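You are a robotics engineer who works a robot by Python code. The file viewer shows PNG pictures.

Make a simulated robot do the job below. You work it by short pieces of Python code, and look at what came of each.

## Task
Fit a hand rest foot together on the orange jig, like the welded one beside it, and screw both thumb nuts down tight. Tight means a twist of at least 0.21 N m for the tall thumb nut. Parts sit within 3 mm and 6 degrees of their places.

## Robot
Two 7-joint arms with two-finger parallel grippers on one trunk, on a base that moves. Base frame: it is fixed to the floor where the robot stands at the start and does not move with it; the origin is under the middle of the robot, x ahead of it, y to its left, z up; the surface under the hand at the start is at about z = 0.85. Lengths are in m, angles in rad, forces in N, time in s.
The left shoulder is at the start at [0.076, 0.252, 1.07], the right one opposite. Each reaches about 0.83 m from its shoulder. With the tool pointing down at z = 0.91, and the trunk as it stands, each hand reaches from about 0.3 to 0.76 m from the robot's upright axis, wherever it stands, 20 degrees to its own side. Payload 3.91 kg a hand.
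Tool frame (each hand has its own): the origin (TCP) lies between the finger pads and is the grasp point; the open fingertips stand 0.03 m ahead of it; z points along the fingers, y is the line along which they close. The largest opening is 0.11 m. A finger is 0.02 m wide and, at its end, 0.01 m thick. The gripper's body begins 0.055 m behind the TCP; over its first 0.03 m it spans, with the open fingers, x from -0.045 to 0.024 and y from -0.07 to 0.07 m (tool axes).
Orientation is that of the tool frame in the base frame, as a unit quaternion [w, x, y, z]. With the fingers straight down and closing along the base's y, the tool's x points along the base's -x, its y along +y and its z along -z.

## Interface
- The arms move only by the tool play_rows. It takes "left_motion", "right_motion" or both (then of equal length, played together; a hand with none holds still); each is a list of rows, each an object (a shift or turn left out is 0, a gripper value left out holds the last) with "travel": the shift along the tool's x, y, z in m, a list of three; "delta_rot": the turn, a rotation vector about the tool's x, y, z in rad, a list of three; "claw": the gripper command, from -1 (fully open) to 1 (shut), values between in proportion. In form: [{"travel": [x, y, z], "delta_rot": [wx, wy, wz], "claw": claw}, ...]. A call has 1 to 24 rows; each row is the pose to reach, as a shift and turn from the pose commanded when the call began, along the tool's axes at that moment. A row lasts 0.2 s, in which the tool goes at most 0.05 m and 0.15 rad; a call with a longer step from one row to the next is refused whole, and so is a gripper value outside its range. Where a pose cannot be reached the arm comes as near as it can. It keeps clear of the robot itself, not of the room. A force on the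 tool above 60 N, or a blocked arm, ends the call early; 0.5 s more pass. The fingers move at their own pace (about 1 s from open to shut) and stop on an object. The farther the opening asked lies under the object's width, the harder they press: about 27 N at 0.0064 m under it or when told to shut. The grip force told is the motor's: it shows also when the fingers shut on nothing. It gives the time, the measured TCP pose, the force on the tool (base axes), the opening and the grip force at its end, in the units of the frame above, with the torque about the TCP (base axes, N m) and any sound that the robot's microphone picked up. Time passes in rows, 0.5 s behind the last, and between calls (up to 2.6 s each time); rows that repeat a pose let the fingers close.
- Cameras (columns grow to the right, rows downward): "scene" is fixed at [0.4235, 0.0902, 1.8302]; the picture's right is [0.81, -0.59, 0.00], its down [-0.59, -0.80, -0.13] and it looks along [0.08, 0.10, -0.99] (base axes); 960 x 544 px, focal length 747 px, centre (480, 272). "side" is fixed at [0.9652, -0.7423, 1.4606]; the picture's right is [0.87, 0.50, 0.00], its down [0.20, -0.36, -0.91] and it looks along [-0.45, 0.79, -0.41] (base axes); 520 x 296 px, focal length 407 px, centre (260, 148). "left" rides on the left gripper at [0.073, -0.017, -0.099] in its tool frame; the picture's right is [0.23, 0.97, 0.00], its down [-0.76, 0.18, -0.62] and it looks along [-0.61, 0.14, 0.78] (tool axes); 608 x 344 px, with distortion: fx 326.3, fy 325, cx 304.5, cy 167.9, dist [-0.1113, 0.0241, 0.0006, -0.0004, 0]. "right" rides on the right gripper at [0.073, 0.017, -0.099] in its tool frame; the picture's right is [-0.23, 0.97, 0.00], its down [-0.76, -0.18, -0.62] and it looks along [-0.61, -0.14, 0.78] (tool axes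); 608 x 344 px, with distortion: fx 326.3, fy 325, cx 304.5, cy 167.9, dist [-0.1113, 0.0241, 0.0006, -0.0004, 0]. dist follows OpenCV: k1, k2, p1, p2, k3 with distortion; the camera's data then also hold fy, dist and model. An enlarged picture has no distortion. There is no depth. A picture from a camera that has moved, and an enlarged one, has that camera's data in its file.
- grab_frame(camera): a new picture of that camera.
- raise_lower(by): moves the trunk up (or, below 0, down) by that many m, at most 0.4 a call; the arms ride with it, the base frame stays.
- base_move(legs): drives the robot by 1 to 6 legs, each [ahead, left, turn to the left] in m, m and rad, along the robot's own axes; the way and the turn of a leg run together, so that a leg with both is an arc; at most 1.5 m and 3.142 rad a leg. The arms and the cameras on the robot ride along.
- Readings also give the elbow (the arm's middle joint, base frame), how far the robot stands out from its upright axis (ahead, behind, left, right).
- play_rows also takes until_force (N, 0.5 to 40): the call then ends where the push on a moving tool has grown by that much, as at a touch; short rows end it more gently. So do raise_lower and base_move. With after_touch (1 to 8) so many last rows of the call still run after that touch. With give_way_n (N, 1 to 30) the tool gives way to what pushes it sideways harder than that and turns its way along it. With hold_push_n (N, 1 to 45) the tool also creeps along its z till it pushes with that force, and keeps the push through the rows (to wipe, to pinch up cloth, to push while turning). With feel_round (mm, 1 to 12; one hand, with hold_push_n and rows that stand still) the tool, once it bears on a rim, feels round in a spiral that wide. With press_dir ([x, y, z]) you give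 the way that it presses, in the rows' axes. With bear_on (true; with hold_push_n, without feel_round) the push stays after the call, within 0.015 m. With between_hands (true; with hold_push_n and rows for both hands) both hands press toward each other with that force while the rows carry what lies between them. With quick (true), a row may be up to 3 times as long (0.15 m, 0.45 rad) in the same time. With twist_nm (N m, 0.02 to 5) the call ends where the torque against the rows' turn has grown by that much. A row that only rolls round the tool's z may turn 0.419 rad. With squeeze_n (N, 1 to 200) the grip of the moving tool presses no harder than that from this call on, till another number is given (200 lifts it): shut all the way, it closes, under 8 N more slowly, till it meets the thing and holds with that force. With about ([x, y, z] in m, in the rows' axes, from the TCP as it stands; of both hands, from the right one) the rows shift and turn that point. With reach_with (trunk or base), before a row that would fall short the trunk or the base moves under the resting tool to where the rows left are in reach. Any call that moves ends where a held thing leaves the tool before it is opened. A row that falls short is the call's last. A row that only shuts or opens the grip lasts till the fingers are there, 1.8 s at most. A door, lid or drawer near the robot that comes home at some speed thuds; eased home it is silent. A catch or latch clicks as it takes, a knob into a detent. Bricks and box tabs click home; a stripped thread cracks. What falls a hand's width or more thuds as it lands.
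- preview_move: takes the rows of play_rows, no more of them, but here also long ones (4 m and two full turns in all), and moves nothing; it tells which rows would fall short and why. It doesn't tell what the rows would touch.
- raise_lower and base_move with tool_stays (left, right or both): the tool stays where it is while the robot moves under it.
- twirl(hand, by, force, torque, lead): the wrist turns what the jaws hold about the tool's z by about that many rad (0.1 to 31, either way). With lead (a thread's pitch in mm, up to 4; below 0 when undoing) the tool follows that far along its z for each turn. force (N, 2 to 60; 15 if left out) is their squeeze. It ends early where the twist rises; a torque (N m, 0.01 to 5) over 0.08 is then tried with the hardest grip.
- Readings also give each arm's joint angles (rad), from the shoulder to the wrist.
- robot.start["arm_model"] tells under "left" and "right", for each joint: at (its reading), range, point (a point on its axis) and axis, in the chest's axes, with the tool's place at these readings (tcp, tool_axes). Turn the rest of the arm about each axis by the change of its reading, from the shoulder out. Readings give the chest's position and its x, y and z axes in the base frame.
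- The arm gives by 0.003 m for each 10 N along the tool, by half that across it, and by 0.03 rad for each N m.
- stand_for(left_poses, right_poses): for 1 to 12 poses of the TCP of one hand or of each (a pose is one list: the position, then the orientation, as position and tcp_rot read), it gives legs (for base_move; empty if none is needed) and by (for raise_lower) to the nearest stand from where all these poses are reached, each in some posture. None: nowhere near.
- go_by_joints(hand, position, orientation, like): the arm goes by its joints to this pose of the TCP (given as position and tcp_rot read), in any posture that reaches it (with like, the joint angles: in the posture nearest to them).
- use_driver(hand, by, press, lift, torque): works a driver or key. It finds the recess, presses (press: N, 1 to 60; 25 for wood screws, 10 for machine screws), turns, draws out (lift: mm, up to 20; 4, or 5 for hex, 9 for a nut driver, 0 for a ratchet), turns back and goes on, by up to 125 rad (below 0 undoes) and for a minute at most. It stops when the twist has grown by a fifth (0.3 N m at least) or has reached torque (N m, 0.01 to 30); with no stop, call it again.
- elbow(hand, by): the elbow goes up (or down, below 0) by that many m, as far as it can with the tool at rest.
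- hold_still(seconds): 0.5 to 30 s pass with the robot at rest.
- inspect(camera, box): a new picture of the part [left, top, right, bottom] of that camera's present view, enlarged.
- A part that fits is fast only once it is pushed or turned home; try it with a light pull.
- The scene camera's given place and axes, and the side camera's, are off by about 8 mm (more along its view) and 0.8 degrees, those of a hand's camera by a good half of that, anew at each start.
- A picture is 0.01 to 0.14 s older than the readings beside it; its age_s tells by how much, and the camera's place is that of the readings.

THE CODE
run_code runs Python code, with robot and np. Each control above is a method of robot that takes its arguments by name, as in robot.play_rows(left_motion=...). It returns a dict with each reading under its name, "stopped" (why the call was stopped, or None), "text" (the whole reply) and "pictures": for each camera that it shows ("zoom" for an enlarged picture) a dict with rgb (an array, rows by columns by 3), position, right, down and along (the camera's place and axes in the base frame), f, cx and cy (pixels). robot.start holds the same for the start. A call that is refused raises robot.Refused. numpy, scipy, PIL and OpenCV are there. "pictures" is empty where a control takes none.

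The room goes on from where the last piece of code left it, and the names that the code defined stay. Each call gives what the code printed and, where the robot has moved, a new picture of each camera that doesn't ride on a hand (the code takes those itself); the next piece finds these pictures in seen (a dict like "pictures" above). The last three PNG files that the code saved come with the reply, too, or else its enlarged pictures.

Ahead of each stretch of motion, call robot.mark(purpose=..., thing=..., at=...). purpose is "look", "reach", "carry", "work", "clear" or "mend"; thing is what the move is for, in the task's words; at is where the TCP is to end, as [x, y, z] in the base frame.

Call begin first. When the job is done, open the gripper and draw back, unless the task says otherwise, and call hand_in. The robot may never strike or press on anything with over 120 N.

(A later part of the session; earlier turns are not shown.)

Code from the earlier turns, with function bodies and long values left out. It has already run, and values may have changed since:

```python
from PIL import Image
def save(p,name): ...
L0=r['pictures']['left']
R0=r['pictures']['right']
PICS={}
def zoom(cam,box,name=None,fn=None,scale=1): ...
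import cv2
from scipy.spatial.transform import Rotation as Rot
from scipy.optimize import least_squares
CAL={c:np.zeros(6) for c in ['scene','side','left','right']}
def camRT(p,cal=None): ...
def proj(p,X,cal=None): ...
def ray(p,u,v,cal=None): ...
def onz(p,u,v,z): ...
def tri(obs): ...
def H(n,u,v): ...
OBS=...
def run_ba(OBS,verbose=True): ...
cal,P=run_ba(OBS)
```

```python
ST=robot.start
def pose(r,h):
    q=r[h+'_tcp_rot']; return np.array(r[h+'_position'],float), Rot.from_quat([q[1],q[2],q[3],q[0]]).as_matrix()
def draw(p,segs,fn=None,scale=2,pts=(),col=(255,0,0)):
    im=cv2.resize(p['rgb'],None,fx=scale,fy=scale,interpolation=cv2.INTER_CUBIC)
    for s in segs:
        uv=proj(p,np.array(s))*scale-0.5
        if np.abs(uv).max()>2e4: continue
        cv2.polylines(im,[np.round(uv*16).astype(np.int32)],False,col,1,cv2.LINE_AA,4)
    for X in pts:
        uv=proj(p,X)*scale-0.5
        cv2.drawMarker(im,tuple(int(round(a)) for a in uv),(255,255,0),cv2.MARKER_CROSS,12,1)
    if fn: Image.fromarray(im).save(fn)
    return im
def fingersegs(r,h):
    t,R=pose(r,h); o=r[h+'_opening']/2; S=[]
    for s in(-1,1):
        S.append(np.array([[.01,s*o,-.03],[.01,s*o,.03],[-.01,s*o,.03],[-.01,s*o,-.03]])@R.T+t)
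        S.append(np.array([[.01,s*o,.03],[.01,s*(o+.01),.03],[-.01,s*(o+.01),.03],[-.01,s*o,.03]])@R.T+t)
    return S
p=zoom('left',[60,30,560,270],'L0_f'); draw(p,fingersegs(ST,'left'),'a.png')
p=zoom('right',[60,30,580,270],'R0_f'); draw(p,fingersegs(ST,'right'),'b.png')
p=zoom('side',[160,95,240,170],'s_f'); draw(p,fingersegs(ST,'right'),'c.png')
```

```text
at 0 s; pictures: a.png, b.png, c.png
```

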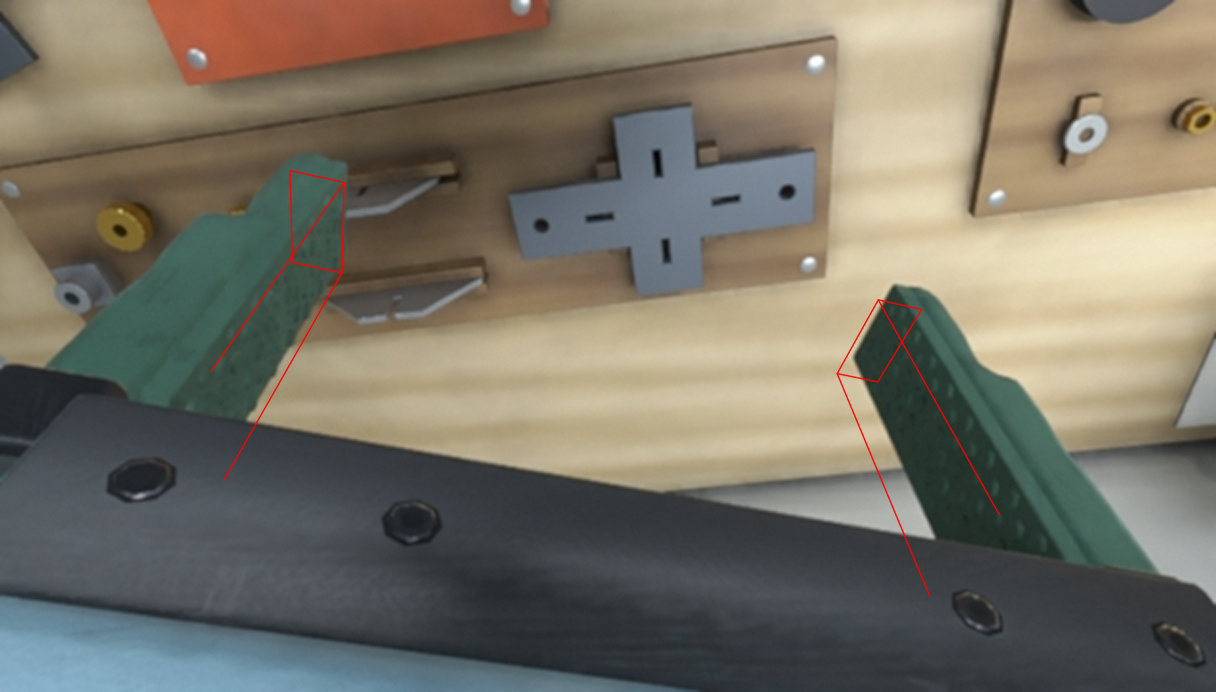

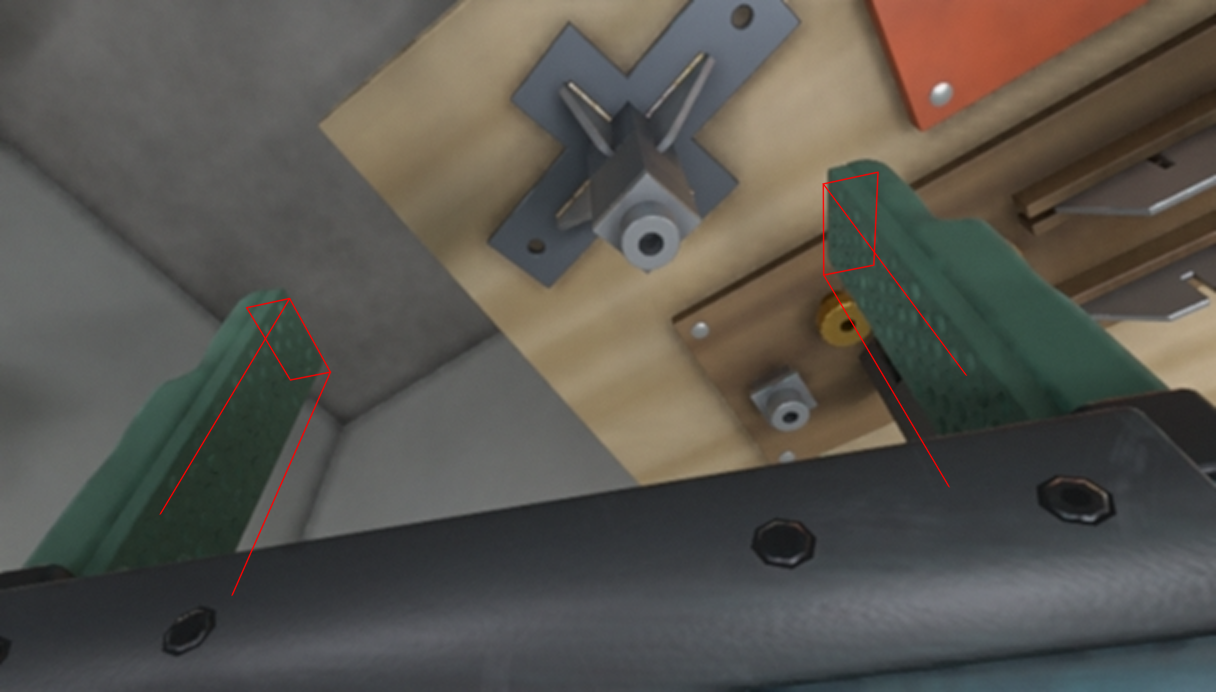

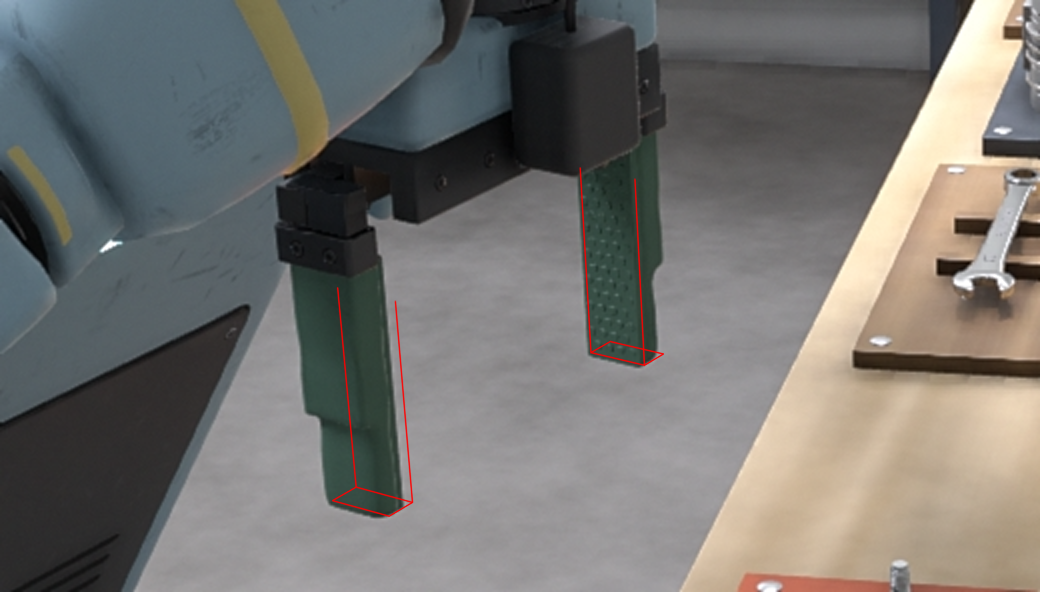

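```python
FULL={'scene':dict(ST['pictures']['scene'],cam='scene'),'side':dict(ST['pictures']['side'],cam='side')}
def refresh(cam):
    FULL[cam]=dict(robot.grab_frame(camera=cam)['pictures'][cam],cam=cam); return FULL[cam]
FULL['left']=dict(L0,cam='left'); FULL['right']=dict(R0,cam='right')
def projfull(cam,X):
    p=FULL[cam]; R,t=camRT(p); Y=(np.asarray(X)-t)@R; x,y=Y[0]/Y[2],Y[1]/Y[2]
    if 'dist' in p:
        k1,k2,p1,p2,_=p['dist']; r2=x*x+y*y; k=1+k1*r2+k2*r2*r2; x,y=x*k,y*k
    return np.array([p['f']*x+p['cx'],p.get('fy',p['f'])*y+p['cy']])
def view(cam,X,k=6,name=None,fn=None,scale=1):
    h,w=FULL[cam]['rgb'].shape[:2]; u,v=projfull(cam,X); a,b=w/k/2,h/k/2
    u=np.clip(u,a,w-a); v=np.clip(v,b,h-b)
    return zoom(cam,[u-a,v-b,u+a,v+b],name,fn,scale)
def sheet(ims,fn,cols=2):
    h=max(i.shape[0] for i in ims); w=max(i.shape[1] for i in ims); rows=-(-len(ims)//cols)
    S=np.zeros((rows*h,cols*w,3),np.uint8)
    for k,i in enumerate(ims): S[k//cols*h:k//cols*h+i.shape[0],k%cols*w:k%cols*w+i.shape[1]]=i
    Image.fromarray(S).save(fn)
ims=[]
for h in('left','right'):
    t,R=pose(ST,h)
    for s in(-1,1): ims.append(view(h,t+R@[0,s*.057,.03],5,f'ft_{h}{s}')['rgb'])
sheet(ims,'a.png')
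ims=[]
for h in('left','right'):
    t,R=pose(ST,h)
    for s in(-1,1): ims.append(view('side',t+R@[0,s*.057,.02],8,f'fs_{h}{s}')['rgb'])
sheet(ims,'b.png')
ims=[]
for h,s in(('left',-1),('right',1)):
    t,R=pose(ST,h); p=view('scene',t+R@[0,s*.057,.02],6,f'fc_{h}{s}'); ims.append(draw(p,fingersegs(ST,h),None,1))
sheet(ims,'c.png',1)
```

```text
at 0 s; pictures: a.png, b.png, c.png
```

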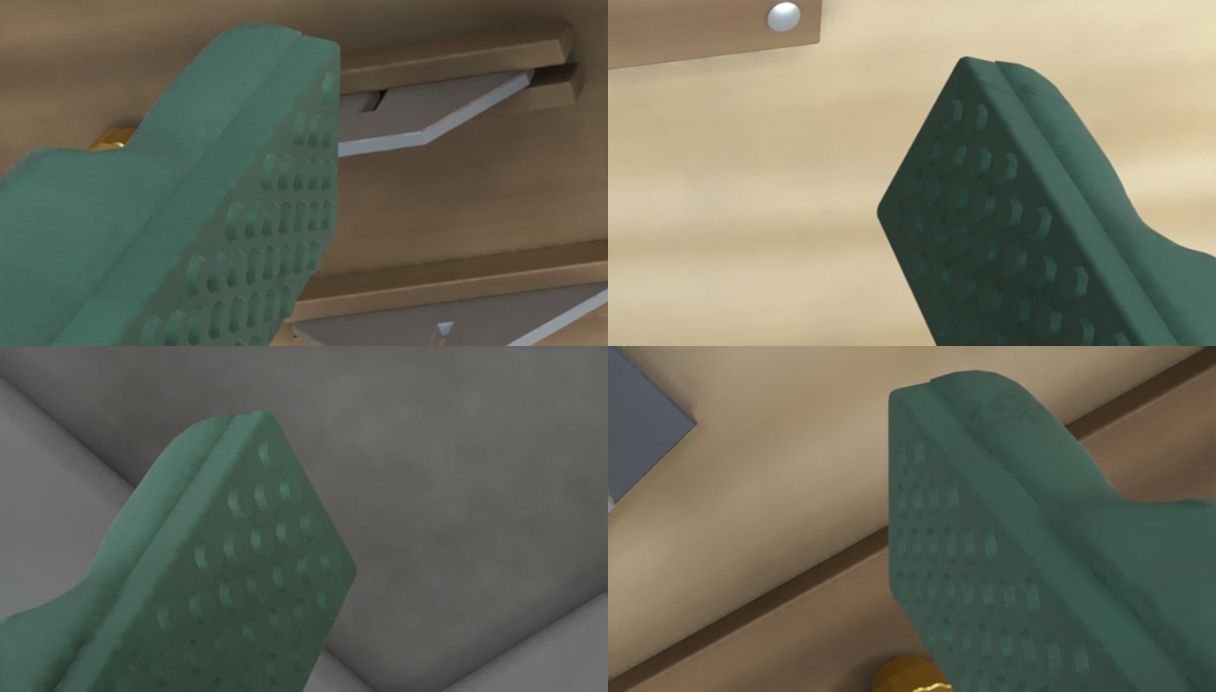

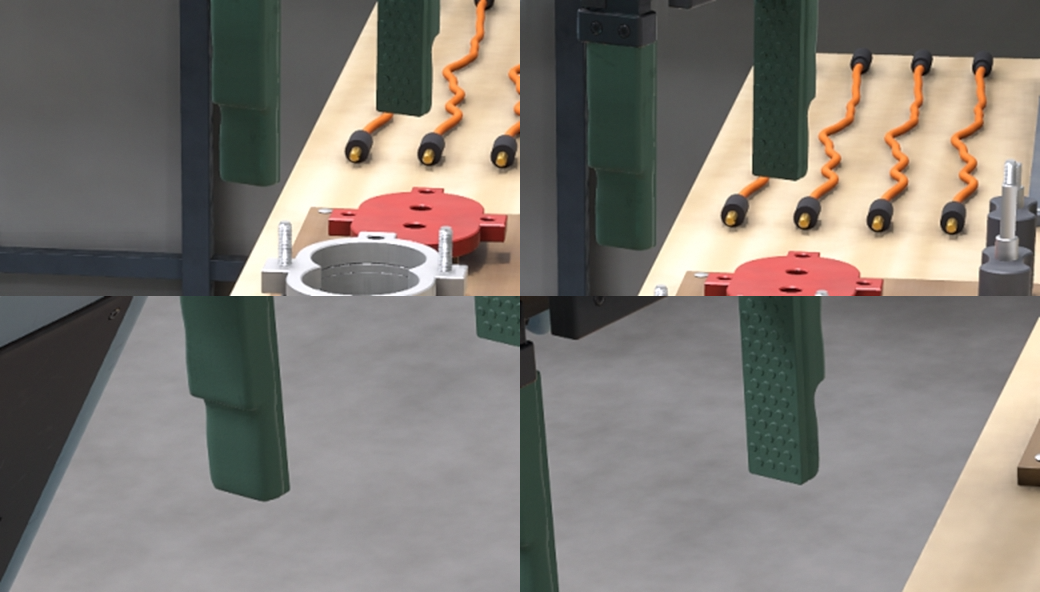

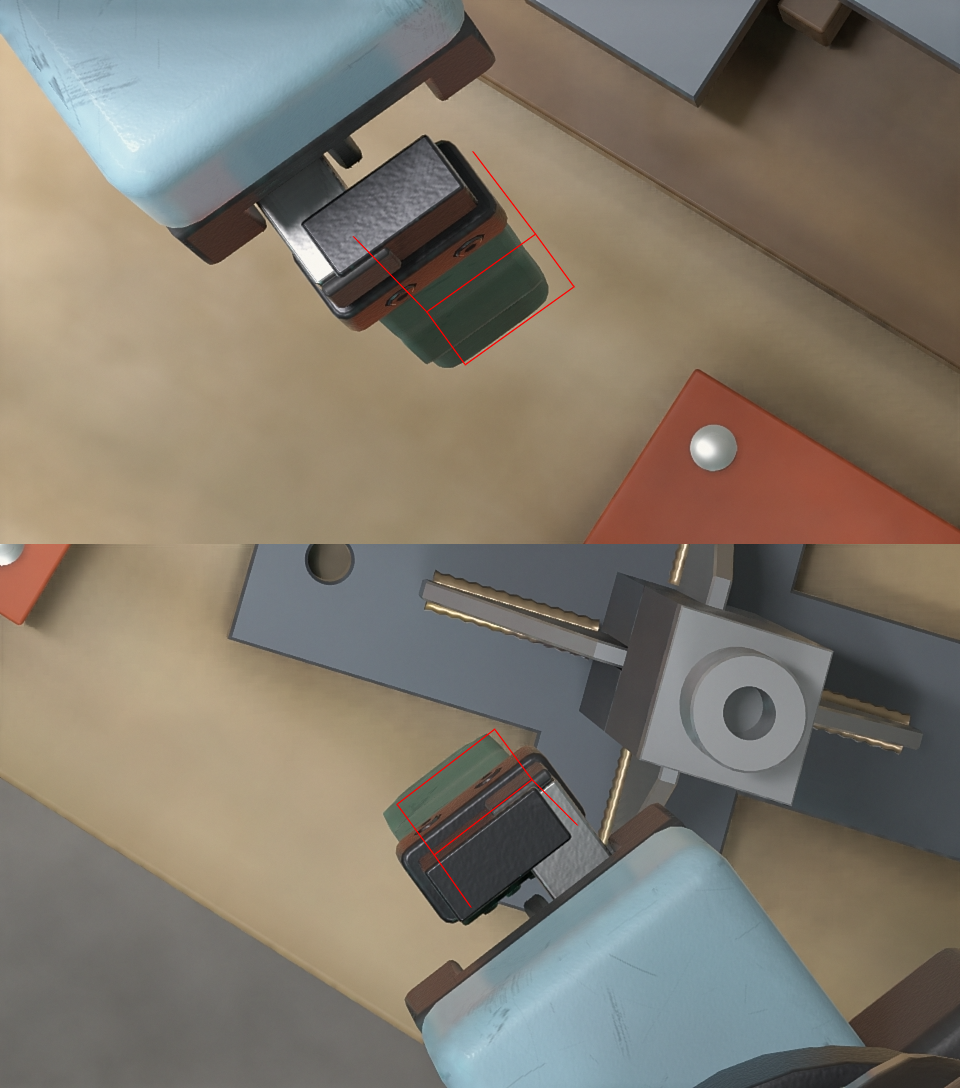

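```python
print(repr(ST['left_tcp_rot']),repr(ST['left_position']),repr(L0['position'].tolist()))
for h,p in(('left',L0),('right',R0)):
    t,R=pose(ST,h); print(h,R.T@(p['position']-t)); print((R.T@np.array([p['right'],p['down'],p['along']]).T).T)
    am=ST['arm_model'][h]; C=np.array(ST['chest axes']).T; print('model axes',(C@np.array(am['tool_axes']).T).T, C@am['tcp']+ST['chest position'])
# fingertip observations: picture, tool pose, half opening, side, xsign, u, v, sigma
FO=[]
def fo(pn,r,h,s,xs,u,v,sg=1.5): FO.append((pn,pose(r,h),r[h+'_opening']/2,s,xs,u,v,sg))
fo('ft_left-1',ST,'left',-1,1,340,42);fo('ft_left-1',ST,'left',-1,-1,336,235,3)
fo('ft_left1',ST,'left',1,1,355,54);fo('ft_left1',ST,'left',1,-1,267,212)
fo('ft_right-1',ST,'right',-1,1,269,62);fo('ft_right-1',ST,'right',-1,-1,358,224)
fo('ft_right1',ST,'right',1,1,281,44);fo('ft_right1',ST,'right',1,-1,282,244,3)
fo('fs_right1',ST,'right',1,1,229,177);fo('fs_right1',ST,'right',1,-1,283,189);fo('fs_right-1',ST,'right',-1,-1,290,195)
fo('fs_left1',ST,'left',1,1,233,176);fo('fs_left1',ST,'left',1,-1,277,180)
fo('fc_left-1',ST,'left',-1,0,485,319,4);fo('fc_right1',ST,'right',1,0,439.5,229.5,4)
FP=np.array([.01,0,.03,.012,.015])
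def fpt(o,fp):
    pn,(t,R),ho,s,xs,u,v,sg=o
    loc=[xs*fp[0],s*(ho+fp[1]),fp[2]] if xs else [0,s*(ho+fp[3]),fp[4]]
    return t+R@loc
def run_ba(OBS,verbose=True):
    names=list(OBS); groups=sorted({n[:2] for n in names}); cams=['scene','side','left','right']
    X0={n:tri(OBS[n])[0] for n in names}
    x0=np.r_[np.concatenate([CAL[c] for c in cams]),np.concatenate([X0[n][:2] for n in names]),[np.mean([X0[n][2] for n in names if n[:2]==g]) for g in groups],FP]
    def unpack(x):
        cal={c:x[6*i:6*i+6] for i,c in enumerate(cams)}
        P={n:np.r_[x[24+2*i:26+2*i],x[24+2*len(names)+groups.index(n[:2])]] for i,n in enumerate(names)}
        return cal,P,x[-5:]
    def res(x):
        cal,P,fp=unpack(x); r=[]
        for n in names:
            for pn,u,v in OBS[n]: r+=list((proj(PICS[pn],P[n],cal)-[u,v])/0.7)
        for o in FO: r+=list((proj(PICS[o[0]],fpt(o,fp),cal)-o[5:7])/o[7])
        r+=list((fp-[.01,0,.03,.012,.015])/[.0007,.0005,.001,.004,.01])
        for c in cams:
            s=np.array([.005,.005,.008,.008,.008,.008])*(1 if c in('scene','side') else .55)
            r+=list(cal[c]/s)
        return np.array(r)
    s=least_squares(res,x0,loss='soft_l1',f_scale=2,x_scale=1e-3)
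    cal,P,fp=unpack(s.x); sd=np.sqrt(np.diag(np.linalg.inv(s.jac.T@s.jac)))
    if verbose:
        for i,c in enumerate(cams): print(c,cal[c]*1000,sd[6*i:6*i+6]*1000)
        for n in names: print(n,P[n],[np.round(np.linalg.norm(proj(PICS[pn],P[n],cal)-[u,v]),1).item() for pn,u,v in OBS[n]])
        for o in FO: print(o[0],proj(PICS[o[0]],fpt(o,fp),cal)-o[5:7])
        print('fp',fp,'sd',sd[24:26],sd[-6])
    return cal,P,fp
cal,P,fp=run_ba(OBS); CAL.update(cal)
```

```text
[0.0, 0.001, 1.0, 0.0] [0.404, 0.3039, 1.1892] [0.3312, 0.2855, 1.2878]
left [ 0.0728 -0.0185 -0.0986]
[[ 0.2304  0.9731  0.0006]
 [-0.7604  0.1804 -0.6237]
 [-0.607   0.1433  0.7817]]
model axes [[-1.     -0.0003 -0.0004]
 [-0.0003  1.     -0.0001]
 [ 0.0004 -0.0001 -1.    ]] [0.4045 0.3038 1.1895]
right [ 0.0735  0.016  -0.0988]
[[-0.2296  0.9733 -0.0006]
 [-0.7609 -0.18   -0.6233]
 [-0.6068 -0.1428  0.782 ]]
model axes [[-1.      0.0016 -0.0002]
 [ 0.0016  1.      0.0008]
 [ 0.0002  0.0008 -1.    ]] [ 0.4243 -0.0826  1.1073]
scene [-1.6627  7.0853  9.0651  4.8246  9.0207  7.9512] [1.6857 1.495  1.3053 1.7116 2.0484 0.8525]
side [-1.4588  2.2558 -7.5671  1.4272  1.5902  2.554 ] [1.2898 1.3649 1.7609 0.9905 1.184  1.3745]
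left [ -2.7077   4.3547  -3.1161   4.8661 -13.1912  -3.3553] [0.2453 0.6597 0.8774 1.7448 1.2872 0.8732]
right [ 4.0862  3.1558  2.9628  4.8238  1.3393 -0.3118] [0.281  0.6782 0.8598 2.1148 1.5111 1.0465]
pl_LF [0.4933 0.4519 0.8802] [1.0, 0.7, 0.5]
pl_LN [0.4526 0.4358 0.8802] [0.2, 0.4]
pl_FL [0.552  0.4019 0.8802] [0.5, 0.3, 0.4]
pl_FR [0.5681 0.3613 0.8802] [0.3, 0.3, 0.2]
pl_RF [0.5594 0.2848 0.8802] [0.7, 0.5, 0.5]
pl_RN [0.519  0.2692 0.8802] [0.9, 0.5, 0.8]
pl_NR [0.4606 0.3193 0.8802] [0.7, 0.5, 0.7]
pl_NL [0.4443 0.3595 0.8802] [0.3, 0.2, 0.2]
pl_hL [0.4788 0.4297 0.8802] [0.6, 0.5, 0.4]
pl_hR [0.5333 0.292  0.8802] [0.7, 0.9, 0.4]
bs_FL [0.5305 0.4702 0.8597] [0.6, 0.5, 0.6]
bs_NR [ 0.5959 -0.0379  0.8597] [0.4, 0.5, 0.2, 0.2]
bs_FR [0.7134 0.0084 0.8597] [0.2, 0.1, 0.4]
jg_FL [0.4265 0.2747 0.8619] [0.3, 0.1, 0.5]
jg_FR [0.5035 0.0801 0.8619] [1.4, 0.8, 0.1, 0.6]
jg_NR [0.375  0.0284 0.8619] [0.1, 0.4]
jg_NL [0.2972 0.2232 0.8619] [0.2, 0.6]
js_FL [0.4193 0.2584 0.8632] [0.4, 0.3, 0.1]
js_FR [0.4872 0.087  0.8632] [0.2, 0.1, 0.1, 0.2]
js_NL [0.3129 0.2165 0.8632] [0.1, 0.4]
sa_LF [0.4422 0.0253 0.8564] [0.1, 0.2]
sa_FL [ 0.5117 -0.0076  0.8564] [0.6, 0.9, 0.9]
sa_FR [ 0.538  -0.0427  0.8564] [0.2, 1.8]
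sa_RF [ 0.5497 -0.1189  0.8564] [0.1, 0.2, 0.7]
sa_RN [ 0.5149 -0.1447  0.8564] [0.1, 0.1, 0.3]
sa_NL [ 0.4195 -0.0767  0.8564] [0.0, 0.1]
sa_NR [ 0.4452 -0.1113  0.8564] [0.2, 0.8]
st_L [0.3728 0.2207 0.8863] [0.1, 0.3]
st_R [0.4275 0.0827 0.8863] [0.1, 0.3]
nu_1 [0.5785 0.1145 0.8839] [0.1, 0.3]
nu_2 [0.5945 0.0394 0.8839] [0.0, 0.3, 0.1, 0.2]
ca_t [0.648 0.005 0.891] [0.4, 0.2, 0.3, 0.1]
sc_t [ 0.4785 -0.0596  0.9671] [0.0, 0.1, 0.2]
cf_NR [ 0.6401 -0.0143  0.8754] [0.3, 0.6, 0.3, 0.5]
cf_NL [0.6288 0.0131 0.8754] [0.9, 0.6, 0.9]
cf_FL [0.6564 0.0241 0.8754] [0.7, 0.6, 0.7]
cf_FR [ 0.6673 -0.0034  0.8754] [0.6, 1.5]
tu_a [0.6301 0.0948 0.9488] [0.4, 1.2]
tu_b [0.6132 0.0707 0.9488] [0.3, 0.7]
tu_c [0.6373 0.0541 0.9488] [0.3, 0.9]
tu_d [0.654  0.0779 0.9488] [0.2, 0.6]
ft_left-1 [ 0.2675 -0.8312]
ft_left-1 [ 0.0532 -3.2209]
ft_left1 [-0.2665  1.7062]
ft_left1 [0.197  0.4882]
ft_right-1 [-0.3476  0.4197]
ft_right-1 [0.8149 0.5903]
ft_right1 [-0.2663 -0.3003]
ft_right1 [-0.7542 -1.4852]
fs_right1 [-0.1393 -0.7495]
fs_right1 [-0.7521 -0.1092]
fs_right-1 [0.83   0.1234]
fs_left1 [-1.004  -0.1889]
fs_left1 [0.1505 1.7899]
fc_left-1 [ 1.5275 -0.6379]
fc_right1 [-2.9141  2.6148]
fp [0.0098 0.0009 0.0304 0.0119 0.0107] sd [0.0006 0.0006] 0.0011047794036277347
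at 0 s; pictures: none, as the robot has not moved
```

```python
r=robot.grab_frame(camera='left'); print(r.keys(), r['text'], r['pictures']['left']['position'])
d=P['jg_FL']-P['jg_FR']; yaw=np.arctan2(d[1],d[0])-np.pi/2; print('yaw',np.degrees(yaw))
B=Rot.from_euler('z',yaw).as_matrix(); J=(P['st_L']+P['st_R'])/2; J[2]=0
for n in P: print(n,((P[n]-J)@B*1000).round(1))
def T(*o): 
    X,e=tri(list(o)); return ((X-J)@B*1000).round(1),e.round(1)
print('long rib top L near',T(('z2',294,81),H('R0_ribs',1094,523),H('L0_ribs2',651,592)))
print('long rib top R near',T(('z2',380,134),H('R0_ribs',872,617),H('L0_ribs2',424,620)))
print('long rib top L far',T(('z2',298,74),H('R0_ribs',1096,533),H('L0_ribs2',657,608)))
print('long rib shoulder L near',T(('z2',222,61),H('R0_ribs',1148,378),H('L0_ribs2',853,476)))
print('long rib shoulder R near',T(('z2',438,191),H('L0_ribs2',305,549)))
print('notch bottom L near',T(H('R0_ribs',923,516),H('L0_ribs2',576,542)))
print('notch bottom R near',T(H('R0_ribs',897,527),H('L0_ribs2',548,545)))
print('short rib top L near',T(('z2',205,223),H('R0_ribs',1072,254),H('L0_ribs2',522,224)))
print('short rib top R near',T(('z2',292,276),H('R0_ribs',827,373)))
print('short rib shoulder L near',T(('z2',158,208),H('R0_ribs',1076,132),H('L0_ribs2',697,127)))
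print('short rib shoulder R near',T(('z2',334,315),H('R0_ribs',610,367)))
print('short notch top L near',T(H('R0_ribs',887,268),H('L0_ribs2',446,186)))
print('rail near top L',T(('z2',132,198),H('R0_ribs',1146,91),H('L0_ribs2',764,108)))
```

```text
dict_keys(['stopped', 'text', 'taken', 'pictures']) taken [0.3312 0.2855 1.2878]
yaw 21.59547925679355
pl_LF [197.1 244.8 880.2]
pl_LN [153.3 244.8 880.2]
pl_FL [233.2 176.7 880.2]
pl_FR [233.3 133.1 880.2]
pl_RF [197.1  65.1 880.2]
pl_RN [153.8  65.5 880.2]
pl_NR [117.9 133.6 880.2]
pl_NL [117.5 176.9 880.2]
pl_hL [175.4 229.5 880.2]
pl_hR [175.4  81.4 880.2]
bs_FL [238.4 248.1 859.7]
bs_NR [ 112.2 -248.4  859.7]
bs_FR [ 238.5 -248.6  859.7]
jg_FL [ 69.8 104.6 861.9]
jg_FR [  69.8 -104.6  861.9]
jg_NR [ -68.8 -105.4  861.9]
jg_NL [-69.4 104.4 861.9]
js_FL [ 57.1  92.2 863.2]
js_FR [ 57.1 -92.2 863.2]
js_NL [-57.3  92.4 863.2]
sa_LF [  -7.4 -133.   856.4]
sa_FL [  45.1 -189.2  856.4]
sa_FR [  56.6 -231.5  856.4]
sa_RF [  39.5 -306.6  856.4]
sa_RN [  -2.4 -317.8  856.4]
sa_NL [ -66.1 -219.5  856.4]
sa_NR [ -54.9 -261.2  856.4]
st_L [ -0.   74.2 886.3]
st_R [  0.  -74.2 886.3]
nu_1 [ 152.1 -100.2  883.9]
nu_2 [ 139.4 -176.   883.9]
ca_t [ 176.5 -227.7  891. ]
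sc_t [  -4.9 -225.3  967.1]
cf_NR [ 162.  -242.7  875.4]
cf_NL [ 161.6 -213.   875.4]
cf_FL [ 191.3 -213.   875.4]
cf_FR [ 191.2 -242.6  875.4]
tu_a [ 192.8 -137.6  948.8]
tu_b [ 168.2 -153.7  948.8]
tu_c [ 184.6 -178.   948.8]
tu_d [ 208.8 -162.1  948.8]
long rib top L near (array([209.1,   0.7, 907.3]), array([0.2, 0.2, 0.2]))
long rib top R near (array([208.5, -41.2, 907.6]), array([0.1, 0. , 0.2]))
long rib top L far (array([212.4,   0.9, 907.3]), array([0.2, 0.1, 0.1]))
long rib shoulder L near (array([208.5,  33.4, 875. ]), array([0.8, 0.9, 0.3]))
long rib shoulder R near (array([208.1, -73.8, 875.7]), array([0.4, 0.4]))
notch bottom L near (array([208.9, -17.7, 885.8]), array([0.1, 0.1]))
notch bottom R near (array([208.6, -23. , 885.9]), array([0.1, 0.1]))
short rib top L near (array([138.8,   0.7, 907.3]), array([0.1, 0.1, 0.1]))
short rib top R near (array([138.7, -41.1, 907.7]), array([0., 0.]))
short rib shoulder L near (array([139.2,  23.6, 874.1]), array([0.1, 0. , 0.1]))
short rib shoulder R near (array([139.3, -64. , 873.6]), array([0.1, 0.1]))
short notch top L near (array([138.7, -17.6, 886.5]), array([0.1, 0.1]))
rail near top L (array([137.4,  35.5, 874.2]), array([0.6, 0.4, 0.5]))
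at 0 s; pictures: none, as the robot has not moved
```

```python
def W(a,l,z): return J+B@np.array([a,l,0.])/1000+[0,0,z/1000]
def toB(X): return ((np.asarray(X)-J)@B*1000)
def rect(p,O,ex,ey,w,h,s=10,grid=5):
    # plane picture: right=ex, down=ey, centre O, w,h in mm, s px/mm
    xs=(np.arange(int(w*s))+.5)/s-w/2; ys=(np.arange(int(h*s))+.5)/s-h/2
    X=O+xs[None,:,None]*np.asarray(ex)/1000+ys[:,None,None]*np.asarray(ey)/1000
    uv=(proj(p,X)-.5).astype(np.float32); im=cv2.remap(p['rgb'],uv[...,0],uv[...,1],cv2.INTER_CUBIC)
    if grid:
        for gx in np.arange(-(w//2//grid)*grid,w/2,grid):
            for gy in np.arange(-(h//2//grid)*grid,h/2,grid):
                c=(int(round((gx+w/2)*s-.5)),int(round((gy+h/2)*s-.5)))
                cv2.drawMarker(im,c,(255,0,0) if gx==0 and gy==0 else (255,255,0),cv2.MARKER_CROSS,9 if gx==0 and gy==0 else 3,1)
    return im
A_,L_,Z_=B[:,0],B[:,1],np.array([0,0,1.])
pc=W(175.4,155.1,880.2)
p=view('scene',pc,6,'c_plate'); Image.fromarray(rect(p,pc,-L_,-A_,190,126,8)).save('a.png')
ims=[]
for n in('st_L','st_R','nu_1','nu_2','ca_t'):
    p=view('scene',P[n],6,'c_'+n); ims.append(rect(p,P[n],-L_,-A_,40,40,12))
tc=np.mean([P['tu_'+k] for k in 'abcd'],0); p=view('scene',tc,6,'c_tube'); ims.append(rect(p,tc,-L_,-A_,48,48,10))
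sheet(ims,'b.png',3)
ims=[]
ex=np.array([.87,.5,0]);ex/=np.linalg.norm(ex)
for n in('st_L','st_R','nu_1','nu_2','ca_t','sc_t'):
    p=view('side',P[n],8,'s_'+n); ims.append(rect(p,P[n]-[0,0,.015],ex,-Z_,48,48,10))
sheet(ims,'c.png',3)
```

```text
at 0 s; pictures: a.png, b.png, c.png
```

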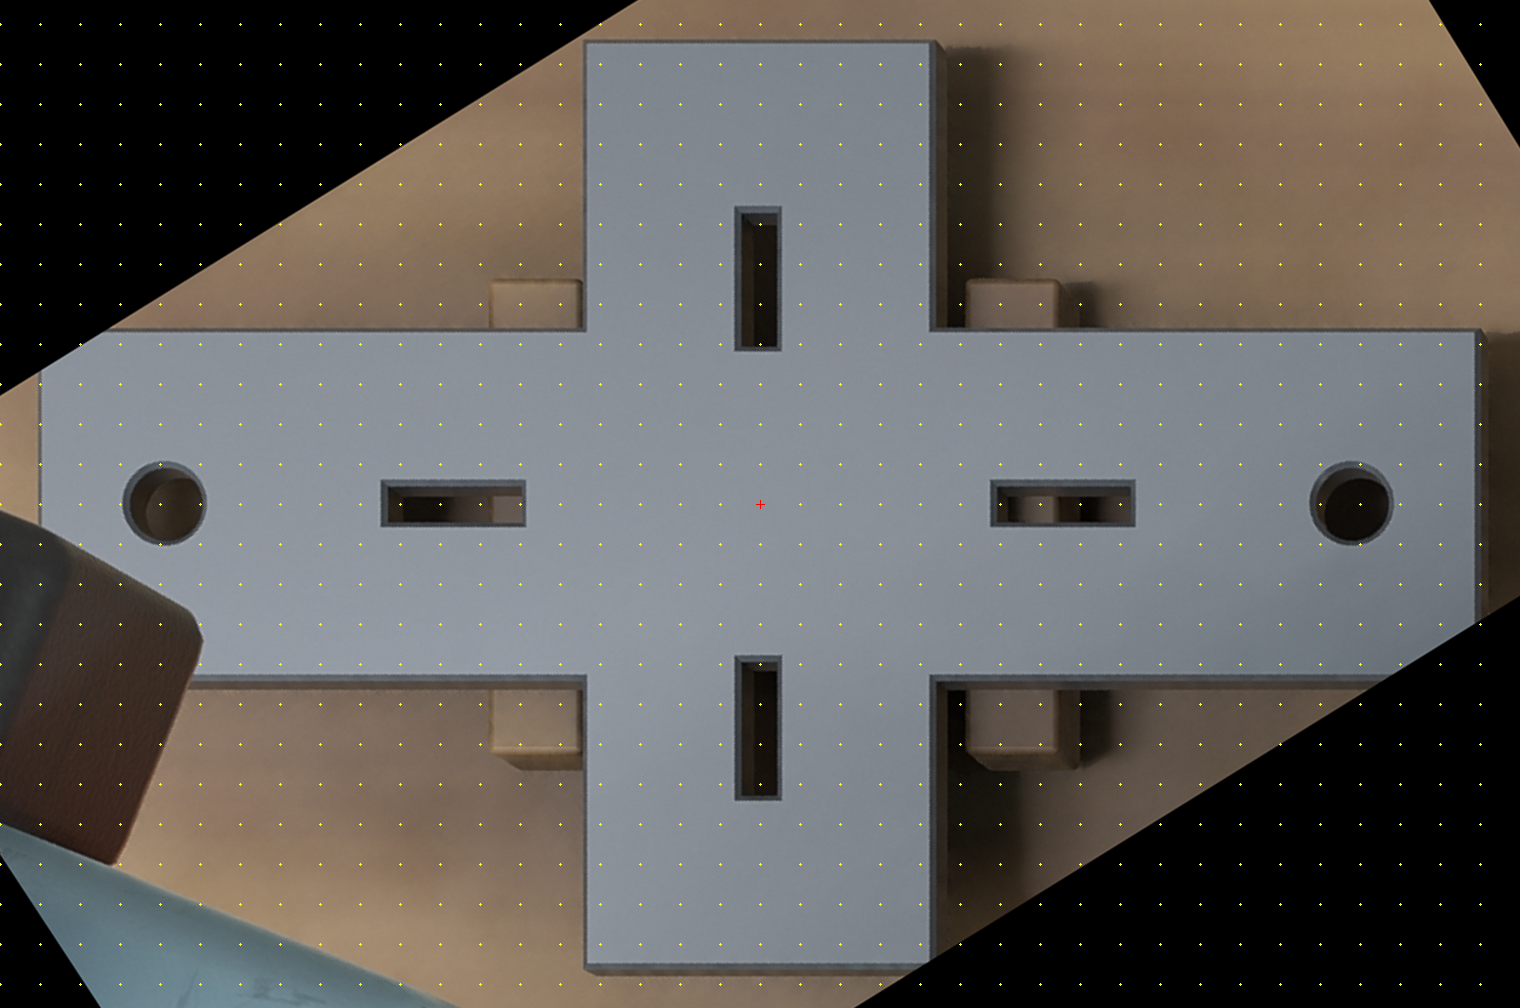

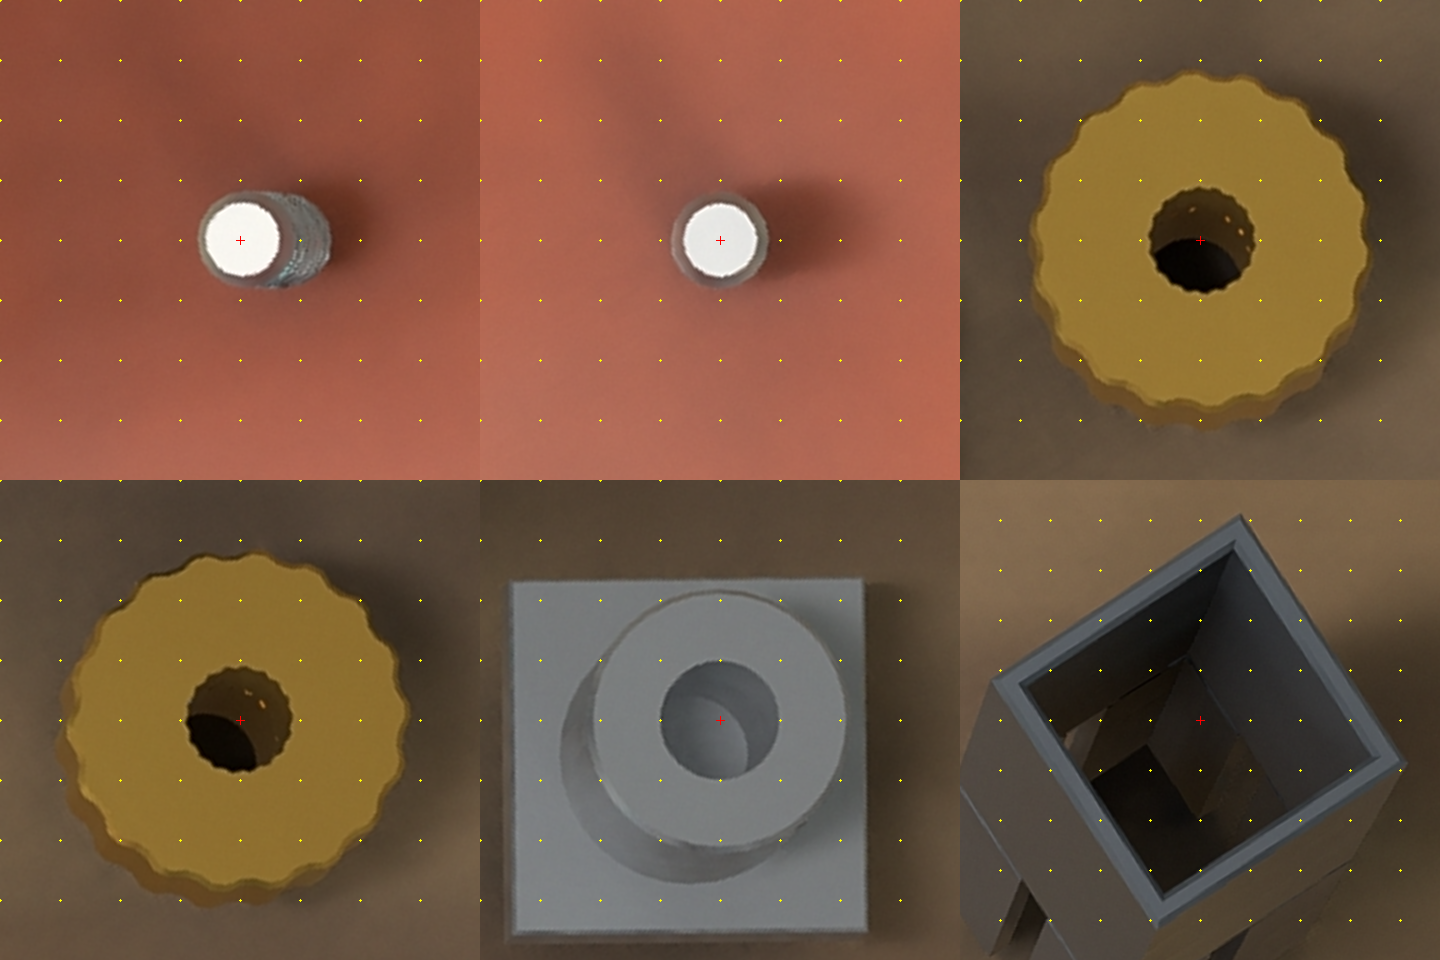

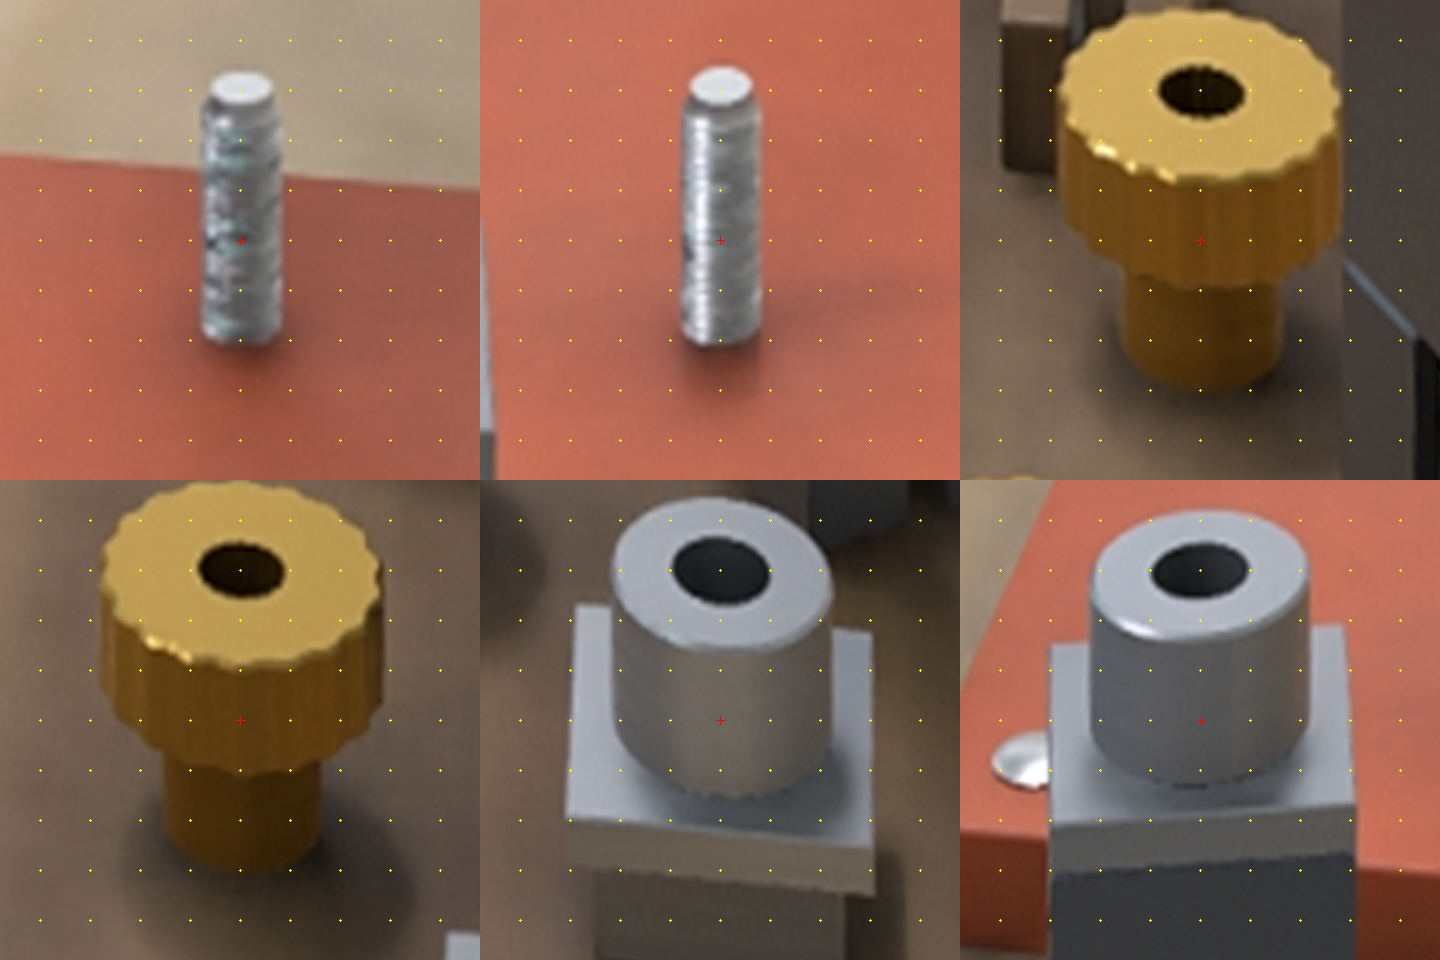

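```python
R0_=np.array([[-1,0,0],[0,1,0],[0,0,-1.]])
def Ry(psi): return Rot.from_euler('z',psi).as_matrix()@R0_
def Rb(deg): return Ry(yaw+np.radians(deg))
def quat(R):
    q=Rot.from_matrix(R).as_quat(); return [q[3],q[0],q[1],q[2]]
LAST=ST
CMD={h:(pose(ST,h)[0],R0_.copy()) for h in('left','right')}
def claw(o): return float(np.clip(1-2*o/0.11,-1,1))
def mkrows(h,poses,claws=None):
    t0,R0=CMD[h]; rows=[]
    for i,(t,R) in enumerate(poses):
        row={'travel':(R0.T@(t-t0)).tolist(),'delta_rot':Rot.from_matrix(R0.T@R).as_rotvec().tolist()}
        if claws is not None and claws[i] is not None: row['claw']=float(claws[i])
        rows.append(row)
    return rows
def path(h,pts,R1=None,step=.04,rstep=.13,blend=.03,rspan=(0,1),nmin=2):
    t0,R0=CMD[h]; R1=R0 if R1 is None else R1
    Q=[t0]+[np.asarray(p,float) for p in pts]; D=[Q[0]]
    for i in range(1,len(Q)-1):
        a,b,c=Q[i-1:i+2]; la,lc=np.linalg.norm(a-b),np.linalg.norm(c-b)
        p0=b+(a-b)/la*min(blend,la*.5); p2=b+(c-b)/lc*min(blend,lc*.5)
        D+=[(1-s)**2*p0+2*s*(1-s)*b+s*s*p2 for s in np.linspace(0,1,15)]
    D=np.array(D+[Q[-1]]); S=np.r_[0,np.cumsum(np.linalg.norm(np.diff(D,axis=0),axis=1))]+np.arange(len(D))*1e-12
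    rv=Rot.from_matrix(R0.T@R1).as_rotvec()
    def ease(u,a=.25):
        v=1/(1-a); return np.where(u<a,v*u*u/(2*a),np.where(u>1-a,1-v*(1-u)**2/(2*a),v*(u-a/2)))
    for n in range(nmin,200):
        s=ease(np.arange(n+1)/n); X=np.stack([np.interp(s*S[-1],S,D[:,k]) for k in range(3)],1)
        f=np.clip((s-rspan[0])/(rspan[1]-rspan[0]),0,1)
        if np.linalg.norm(np.diff(X,axis=0),axis=1).max()<=step and np.diff(f).max()*np.linalg.norm(rv)<=rstep: break
    return [(X[i],R0@Rot.from_rotvec(rv*f[i]).as_matrix()) for i in range(1,n+1)]
LOG=[]
def rep(r,h):
    t,R=pose(r,h); e=Rot.from_matrix(B.T@R@R0_.T).as_euler('zyx',degrees=True)
    print(f"t={r['time_s']} {h} B={toB(t).round(1)} cmd={toB(CMD[h][0]).round(1)} yaw,tilt={e.round(2)} F={(np.array(r[h+'_wrist_force'])@B).round(1)} M={(np.array(r[h+'_torque'])@B).round(2)} open={r[h+'_opening']} grip={r[h+'_gripper_force']} q={r[h+'_joint angles']} stopped={r['stopped']}")
    ex={k:v for k,v in r.items() if k not in ST}
    if ex: print('   ',ex)
def play(h,poses,claws=None,**kw):
    global LAST
    r=robot.play_rows(**{h+'_motion':mkrows(h,poses,claws)},**kw); LAST=r; LOG.append(r)
    CMD[h]=poses[-1] if not r['stopped'] else (pose(r,h)[0],CMD[h][1] if np.allclose(CMD[h][1],poses[-1][1]) else pose(r,h)[1])
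    rep(r,h); return r
def prev(h,poses):
    r=robot.preview_move(**{h+'_motion':mkrows(h,poses)}); print(r['text']); return r
pc=W(175.5,155.3,880.2)
seq=[(pc+[0,0,.06],Rb(-45)),(pc+[0,0,.023],Rb(-45)),(pc+[0,0,.07],Rb(-45)),(W(0,0,950),Rb(-45)),(W(0,0,893),Rb(-45)),(W(0,0,970),Rb(-45)),
(W(210,-20,970),Rb(-90)),(W(210,-20,920),Rb(-90)),(W(210,-20,990),Rb(-90)),(W(0,0,990),Rb(-90)),(W(0,0,925),Rb(-90)),(W(140,-20,980),Rb(-90)),(W(140,-20,920),Rb(-90)),(W(0,0,990),Rb(0)),(W(0,0,930),Rb(0))]
prev('left',seq)
seq=[(W(188,-158,1020),Rb(33)),(W(188,-158,950),Rb(33)),(W(188,-158,1030),Rb(33)),(W(0,0,1030),Rb(0)),(W(0,0,960),Rb(0)),(W(176,-228,1000),Rb(0)),(W(176,-228,908),Rb(0)),(W(0,0,1000),Rb(0)),(W(152,-100,905),Rb(0)),(W(0,-74,917),Rb(90)),(W(0,74,917),Rb(90))]
prev('right',seq)
```

```text
left hand would fall short: row 7, 9 (row 7: joint 2 at its end (1 is at the shoulder); short by 0.004 m and 0.017 rad; another posture of the arm reaches the last pose; with reach_with the robot looks for a place from which the rows are in reach)
right hand would fall short: row 1, 2, 3, 4, 5, 8, 9, 10, 11 (row 1: joint 7 at its end (1 is at the shoulder); short by 0.05 m and 0.175 rad; no clear posture reaches the last pose from here; it does with the base 0.071 m ahead and 0.071 to the left; it does with the tool turned by [0.489, 0.192, 0.0] rad about the base axes; with reach_with the robot looks for a place from which the rows are in reach)
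at 0 s; pictures: scene, side
```

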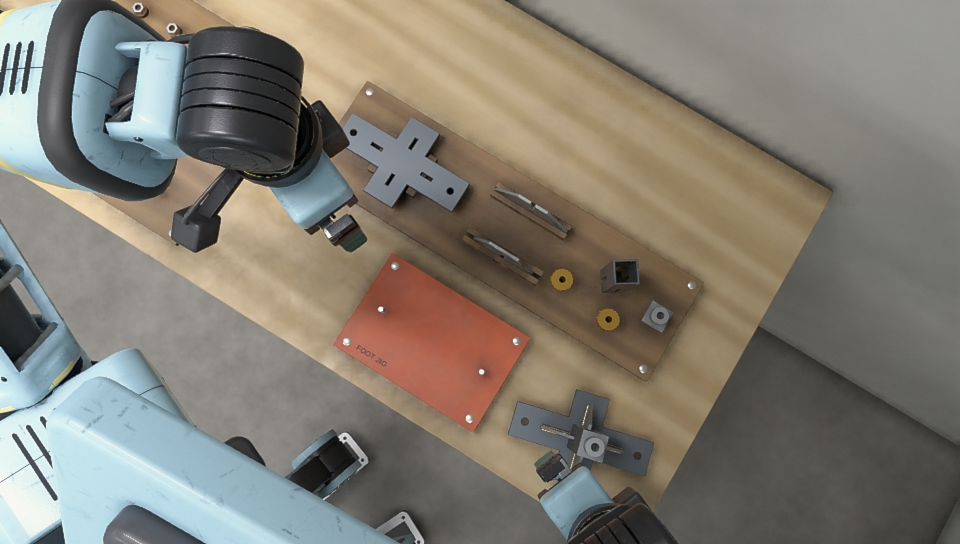

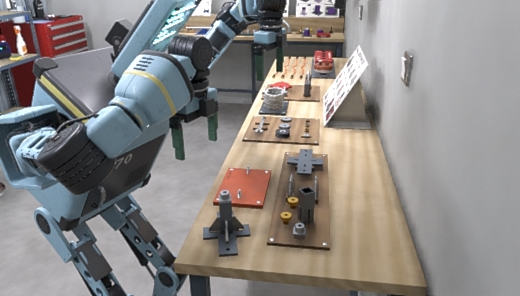

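```python
AM=ST['arm_model']
def fk(h,q,r=None,full=False):
    r=LAST if r is None else r; am=AM[h]; C=np.array(r['chest axes']).T; c=np.array(r['chest position'])
    R=np.eye(3); t=np.zeros(3); pts=[];axs=[]
    for i in range(7):
        a=np.array(am['axis'][i]);a/=np.linalg.norm(a); p=np.array(am['point'][i])
        pts.append(C@(R@p+t)+c); axs.append(C@R@a)
        Ri=cv2.Rodrigues(a*(q[i]-am['at'][i]))[0]; t=R@(p-Ri@p)+t; R=R@Ri
    X=C@(R@am['tcp']+t)+c; Rt=C@R@np.array(am['tool_axes']).T
    return (X,Rt,np.array(pts),np.array(axs)) if full else (X,Rt)
def ik(h,X,R,q0,r=None,w=.002):
    rg=np.array(AM[h]['range']); mid=rg.mean(1); half=(rg[:,1]-rg[:,0])/2
    def f(q):
        x,Rt=fk(h,q,r); return np.r_[(x-X),.3*Rot.from_matrix(Rt@R.T).as_rotvec(),w*((q-mid)/half)**3]
    s=least_squares(f,np.clip(q0,rg[:,0]+1e-3,rg[:,1]-1e-3),bounds=(rg[:,0],rg[:,1]),max_nfev=60)
    return s.x,np.linalg.norm(s.fun[:6]),np.minimum(s.x-rg[:,0],rg[:,1]-s.x)
for h,lst in(('left',[('plate',W(175,155,903),-45),('jig',W(0,0,893),-45),('lrib',W(210,-20,920),-90),('lrib up',W(210,-20,960),-90),('jig',W(0,0,925),-90),('jig',W(0,0,930),0),('tube',W(188,-158,960),-57),('tube',W(188,-158,960),33),('jig',W(0,0,1020),0),('cap',W(176,-228,908),0),('nut1',W(152,-100,905),0),('nut2',W(139,-176,905),0),('stL',W(0,74,917),-90),('stR',W(0,-74,917),-90)]),
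  ('right',[('lrib',W(210,-20,920),-90),('tube',W(188,-158,960),-57),('tube up',W(188,-158,1020),-57),('jig',W(0,0,1020),0),('jig',W(0,0,970),0),('jig',W(0,0,970),-90),('cap',W(176,-228,908),0),('nut1',W(152,-100,905),0),('nut2',W(139,-176,905),0),('stR',W(0,-74,917),0),('stL',W(0,74,917),0)])):
    q=np.array(AM[h]['at'])
    for n,X,d in lst:
        q,e,m=ik(h,X,Rb(d),q); print(h,n,d,q.round(2),round(e*1000,1),m.min().round(2),m.argmin()+1,'elbow',fk(h,q,full=True)[2][3].round(2))
```

```text
left plate -45 [-0.4   2.15  0.81  1.81  1.85 -1.29  0.24] 0.0 0.41 2 elbow [0.25 0.52 1.17]
left jig -45 [-0.62  2.46  1.17  2.22  1.74 -1.28  1.04] 0.0 0.11 2 elbow [0.33 0.44 1.17]
left lrib -90 [-0.82  2.57  1.38  1.39  1.75 -1.52 -0.4 ] 0.1 0.0 2 elbow [0.37 0.41 1.12]
left lrib up -90 [-0.84  2.57  1.53  1.37  1.7  -1.65 -0.4 ] 0.6 0.0 2 elbow [0.37 0.41 1.12]
left jig -90 [-0.55  2.45  1.2   2.21  1.83 -1.32  0.22] 0.0 0.12 2 elbow [0.33 0.44 1.18]
left jig 0 [-0.53  2.45  1.2   2.21  1.85 -1.32  1.79] 0.0 0.12 2 elbow [0.32 0.44 1.19]
left tube -57 [-0.87  2.57  1.57  1.57  1.67 -1.47  0.38] 101.1 0.0 2 elbow [0.37 0.41 1.11]
left tube 33 [-0.87  2.57  1.57  1.57  1.67 -1.47  1.95] 101.0 0.0 2 elbow [0.37 0.41 1.11]
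left jig 0 [-0.35  2.45  1.28  2.11  2.08 -1.45  1.69] 0.0 0.11 2 elbow [0.3  0.44 1.23]
left cap 0 [-0.98  2.57  1.57  1.64  1.58 -1.32  1.45] 153.4 0.0 2 elbow [0.37 0.41 1.08]
left nut1 0 [-0.97  2.57  1.57  1.63  1.61 -1.52  1.43] 43.1 0.0 2 elbow [0.37 0.41 1.08]
left nut2 0 [-0.97  2.57  1.57  1.7   1.59 -1.41  1.5 ] 103.9 0.0 2 elbow [0.37 0.41 1.08]
left stL -90 [-0.38  2.24  0.99  2.36  1.81 -1.27  0.11] 0.0 0.16 4 elbow [0.27 0.5  1.19]
left stR -90 [-0.91  2.57  1.57  2.07  1.67 -1.55  0.3 ] 18.6 0.0 2 elbow [0.37 0.41 1.1 ]
right lrib -90 [ 2.2  -0.4  -1.57  0.61 -1.52  1.5  -0.93] 63.5 0.0 2 elbow [ 0.37 -0.09  1.09]
right tube -57 [ 2.27 -0.4  -1.57  0.26 -1.49  1.67 -1.86] 6.7 0.0 2 elbow [ 0.37 -0.09  1.11]
right tube up -57 [ 2.37 -0.4  -1.57  0.24 -1.43  1.74 -1.87] 15.1 0.0 2 elbow [ 0.36 -0.09  1.14]
right jig 0 [ 2.5  -0.2  -1.53  1.36 -1.21  1.61 -1.94] 0.0 0.2 2 elbow [ 0.37 -0.15  1.19]
right jig 0 [ 2.4  -0.2  -1.58  1.42 -1.29  1.55 -1.91] 0.0 0.2 2 elbow [ 0.38 -0.16  1.16]
right jig -90 [ 2.41 -0.2  -1.59  1.42 -1.28  1.54 -0.34] 0.0 0.2 2 elbow [ 0.38 -0.16  1.16]
right cap 0 [ 2.19 -0.12 -1.63  0.63 -1.48  1.59 -2.77] 0.1 0.23 7 elbow [ 0.4  -0.18  1.09]
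right nut1 0 [ 2.2  -0.3  -1.63  0.7  -1.47  1.57 -2.53] 0.1 0.11 2 elbow [ 0.38 -0.13  1.09]
right nut2 0 [ 2.22 -0.05 -1.66  0.97 -1.44  1.55 -2.51] 0.0 0.35 2 elbow [ 0.41 -0.21  1.1 ]
right stR 0 [ 2.3   0.01 -1.64  1.61 -1.4   1.49 -1.93] 0.0 0.41 2 elbow [ 0.4  -0.22  1.13]
right stL 0 [ 2.25 -0.4  -1.57  1.25 -1.45  1.55 -1.87] 5.0 0.0 2 elbow [ 0.37 -0.09  1.11]
at 0 s; pictures: none, as the robot has not moved
```

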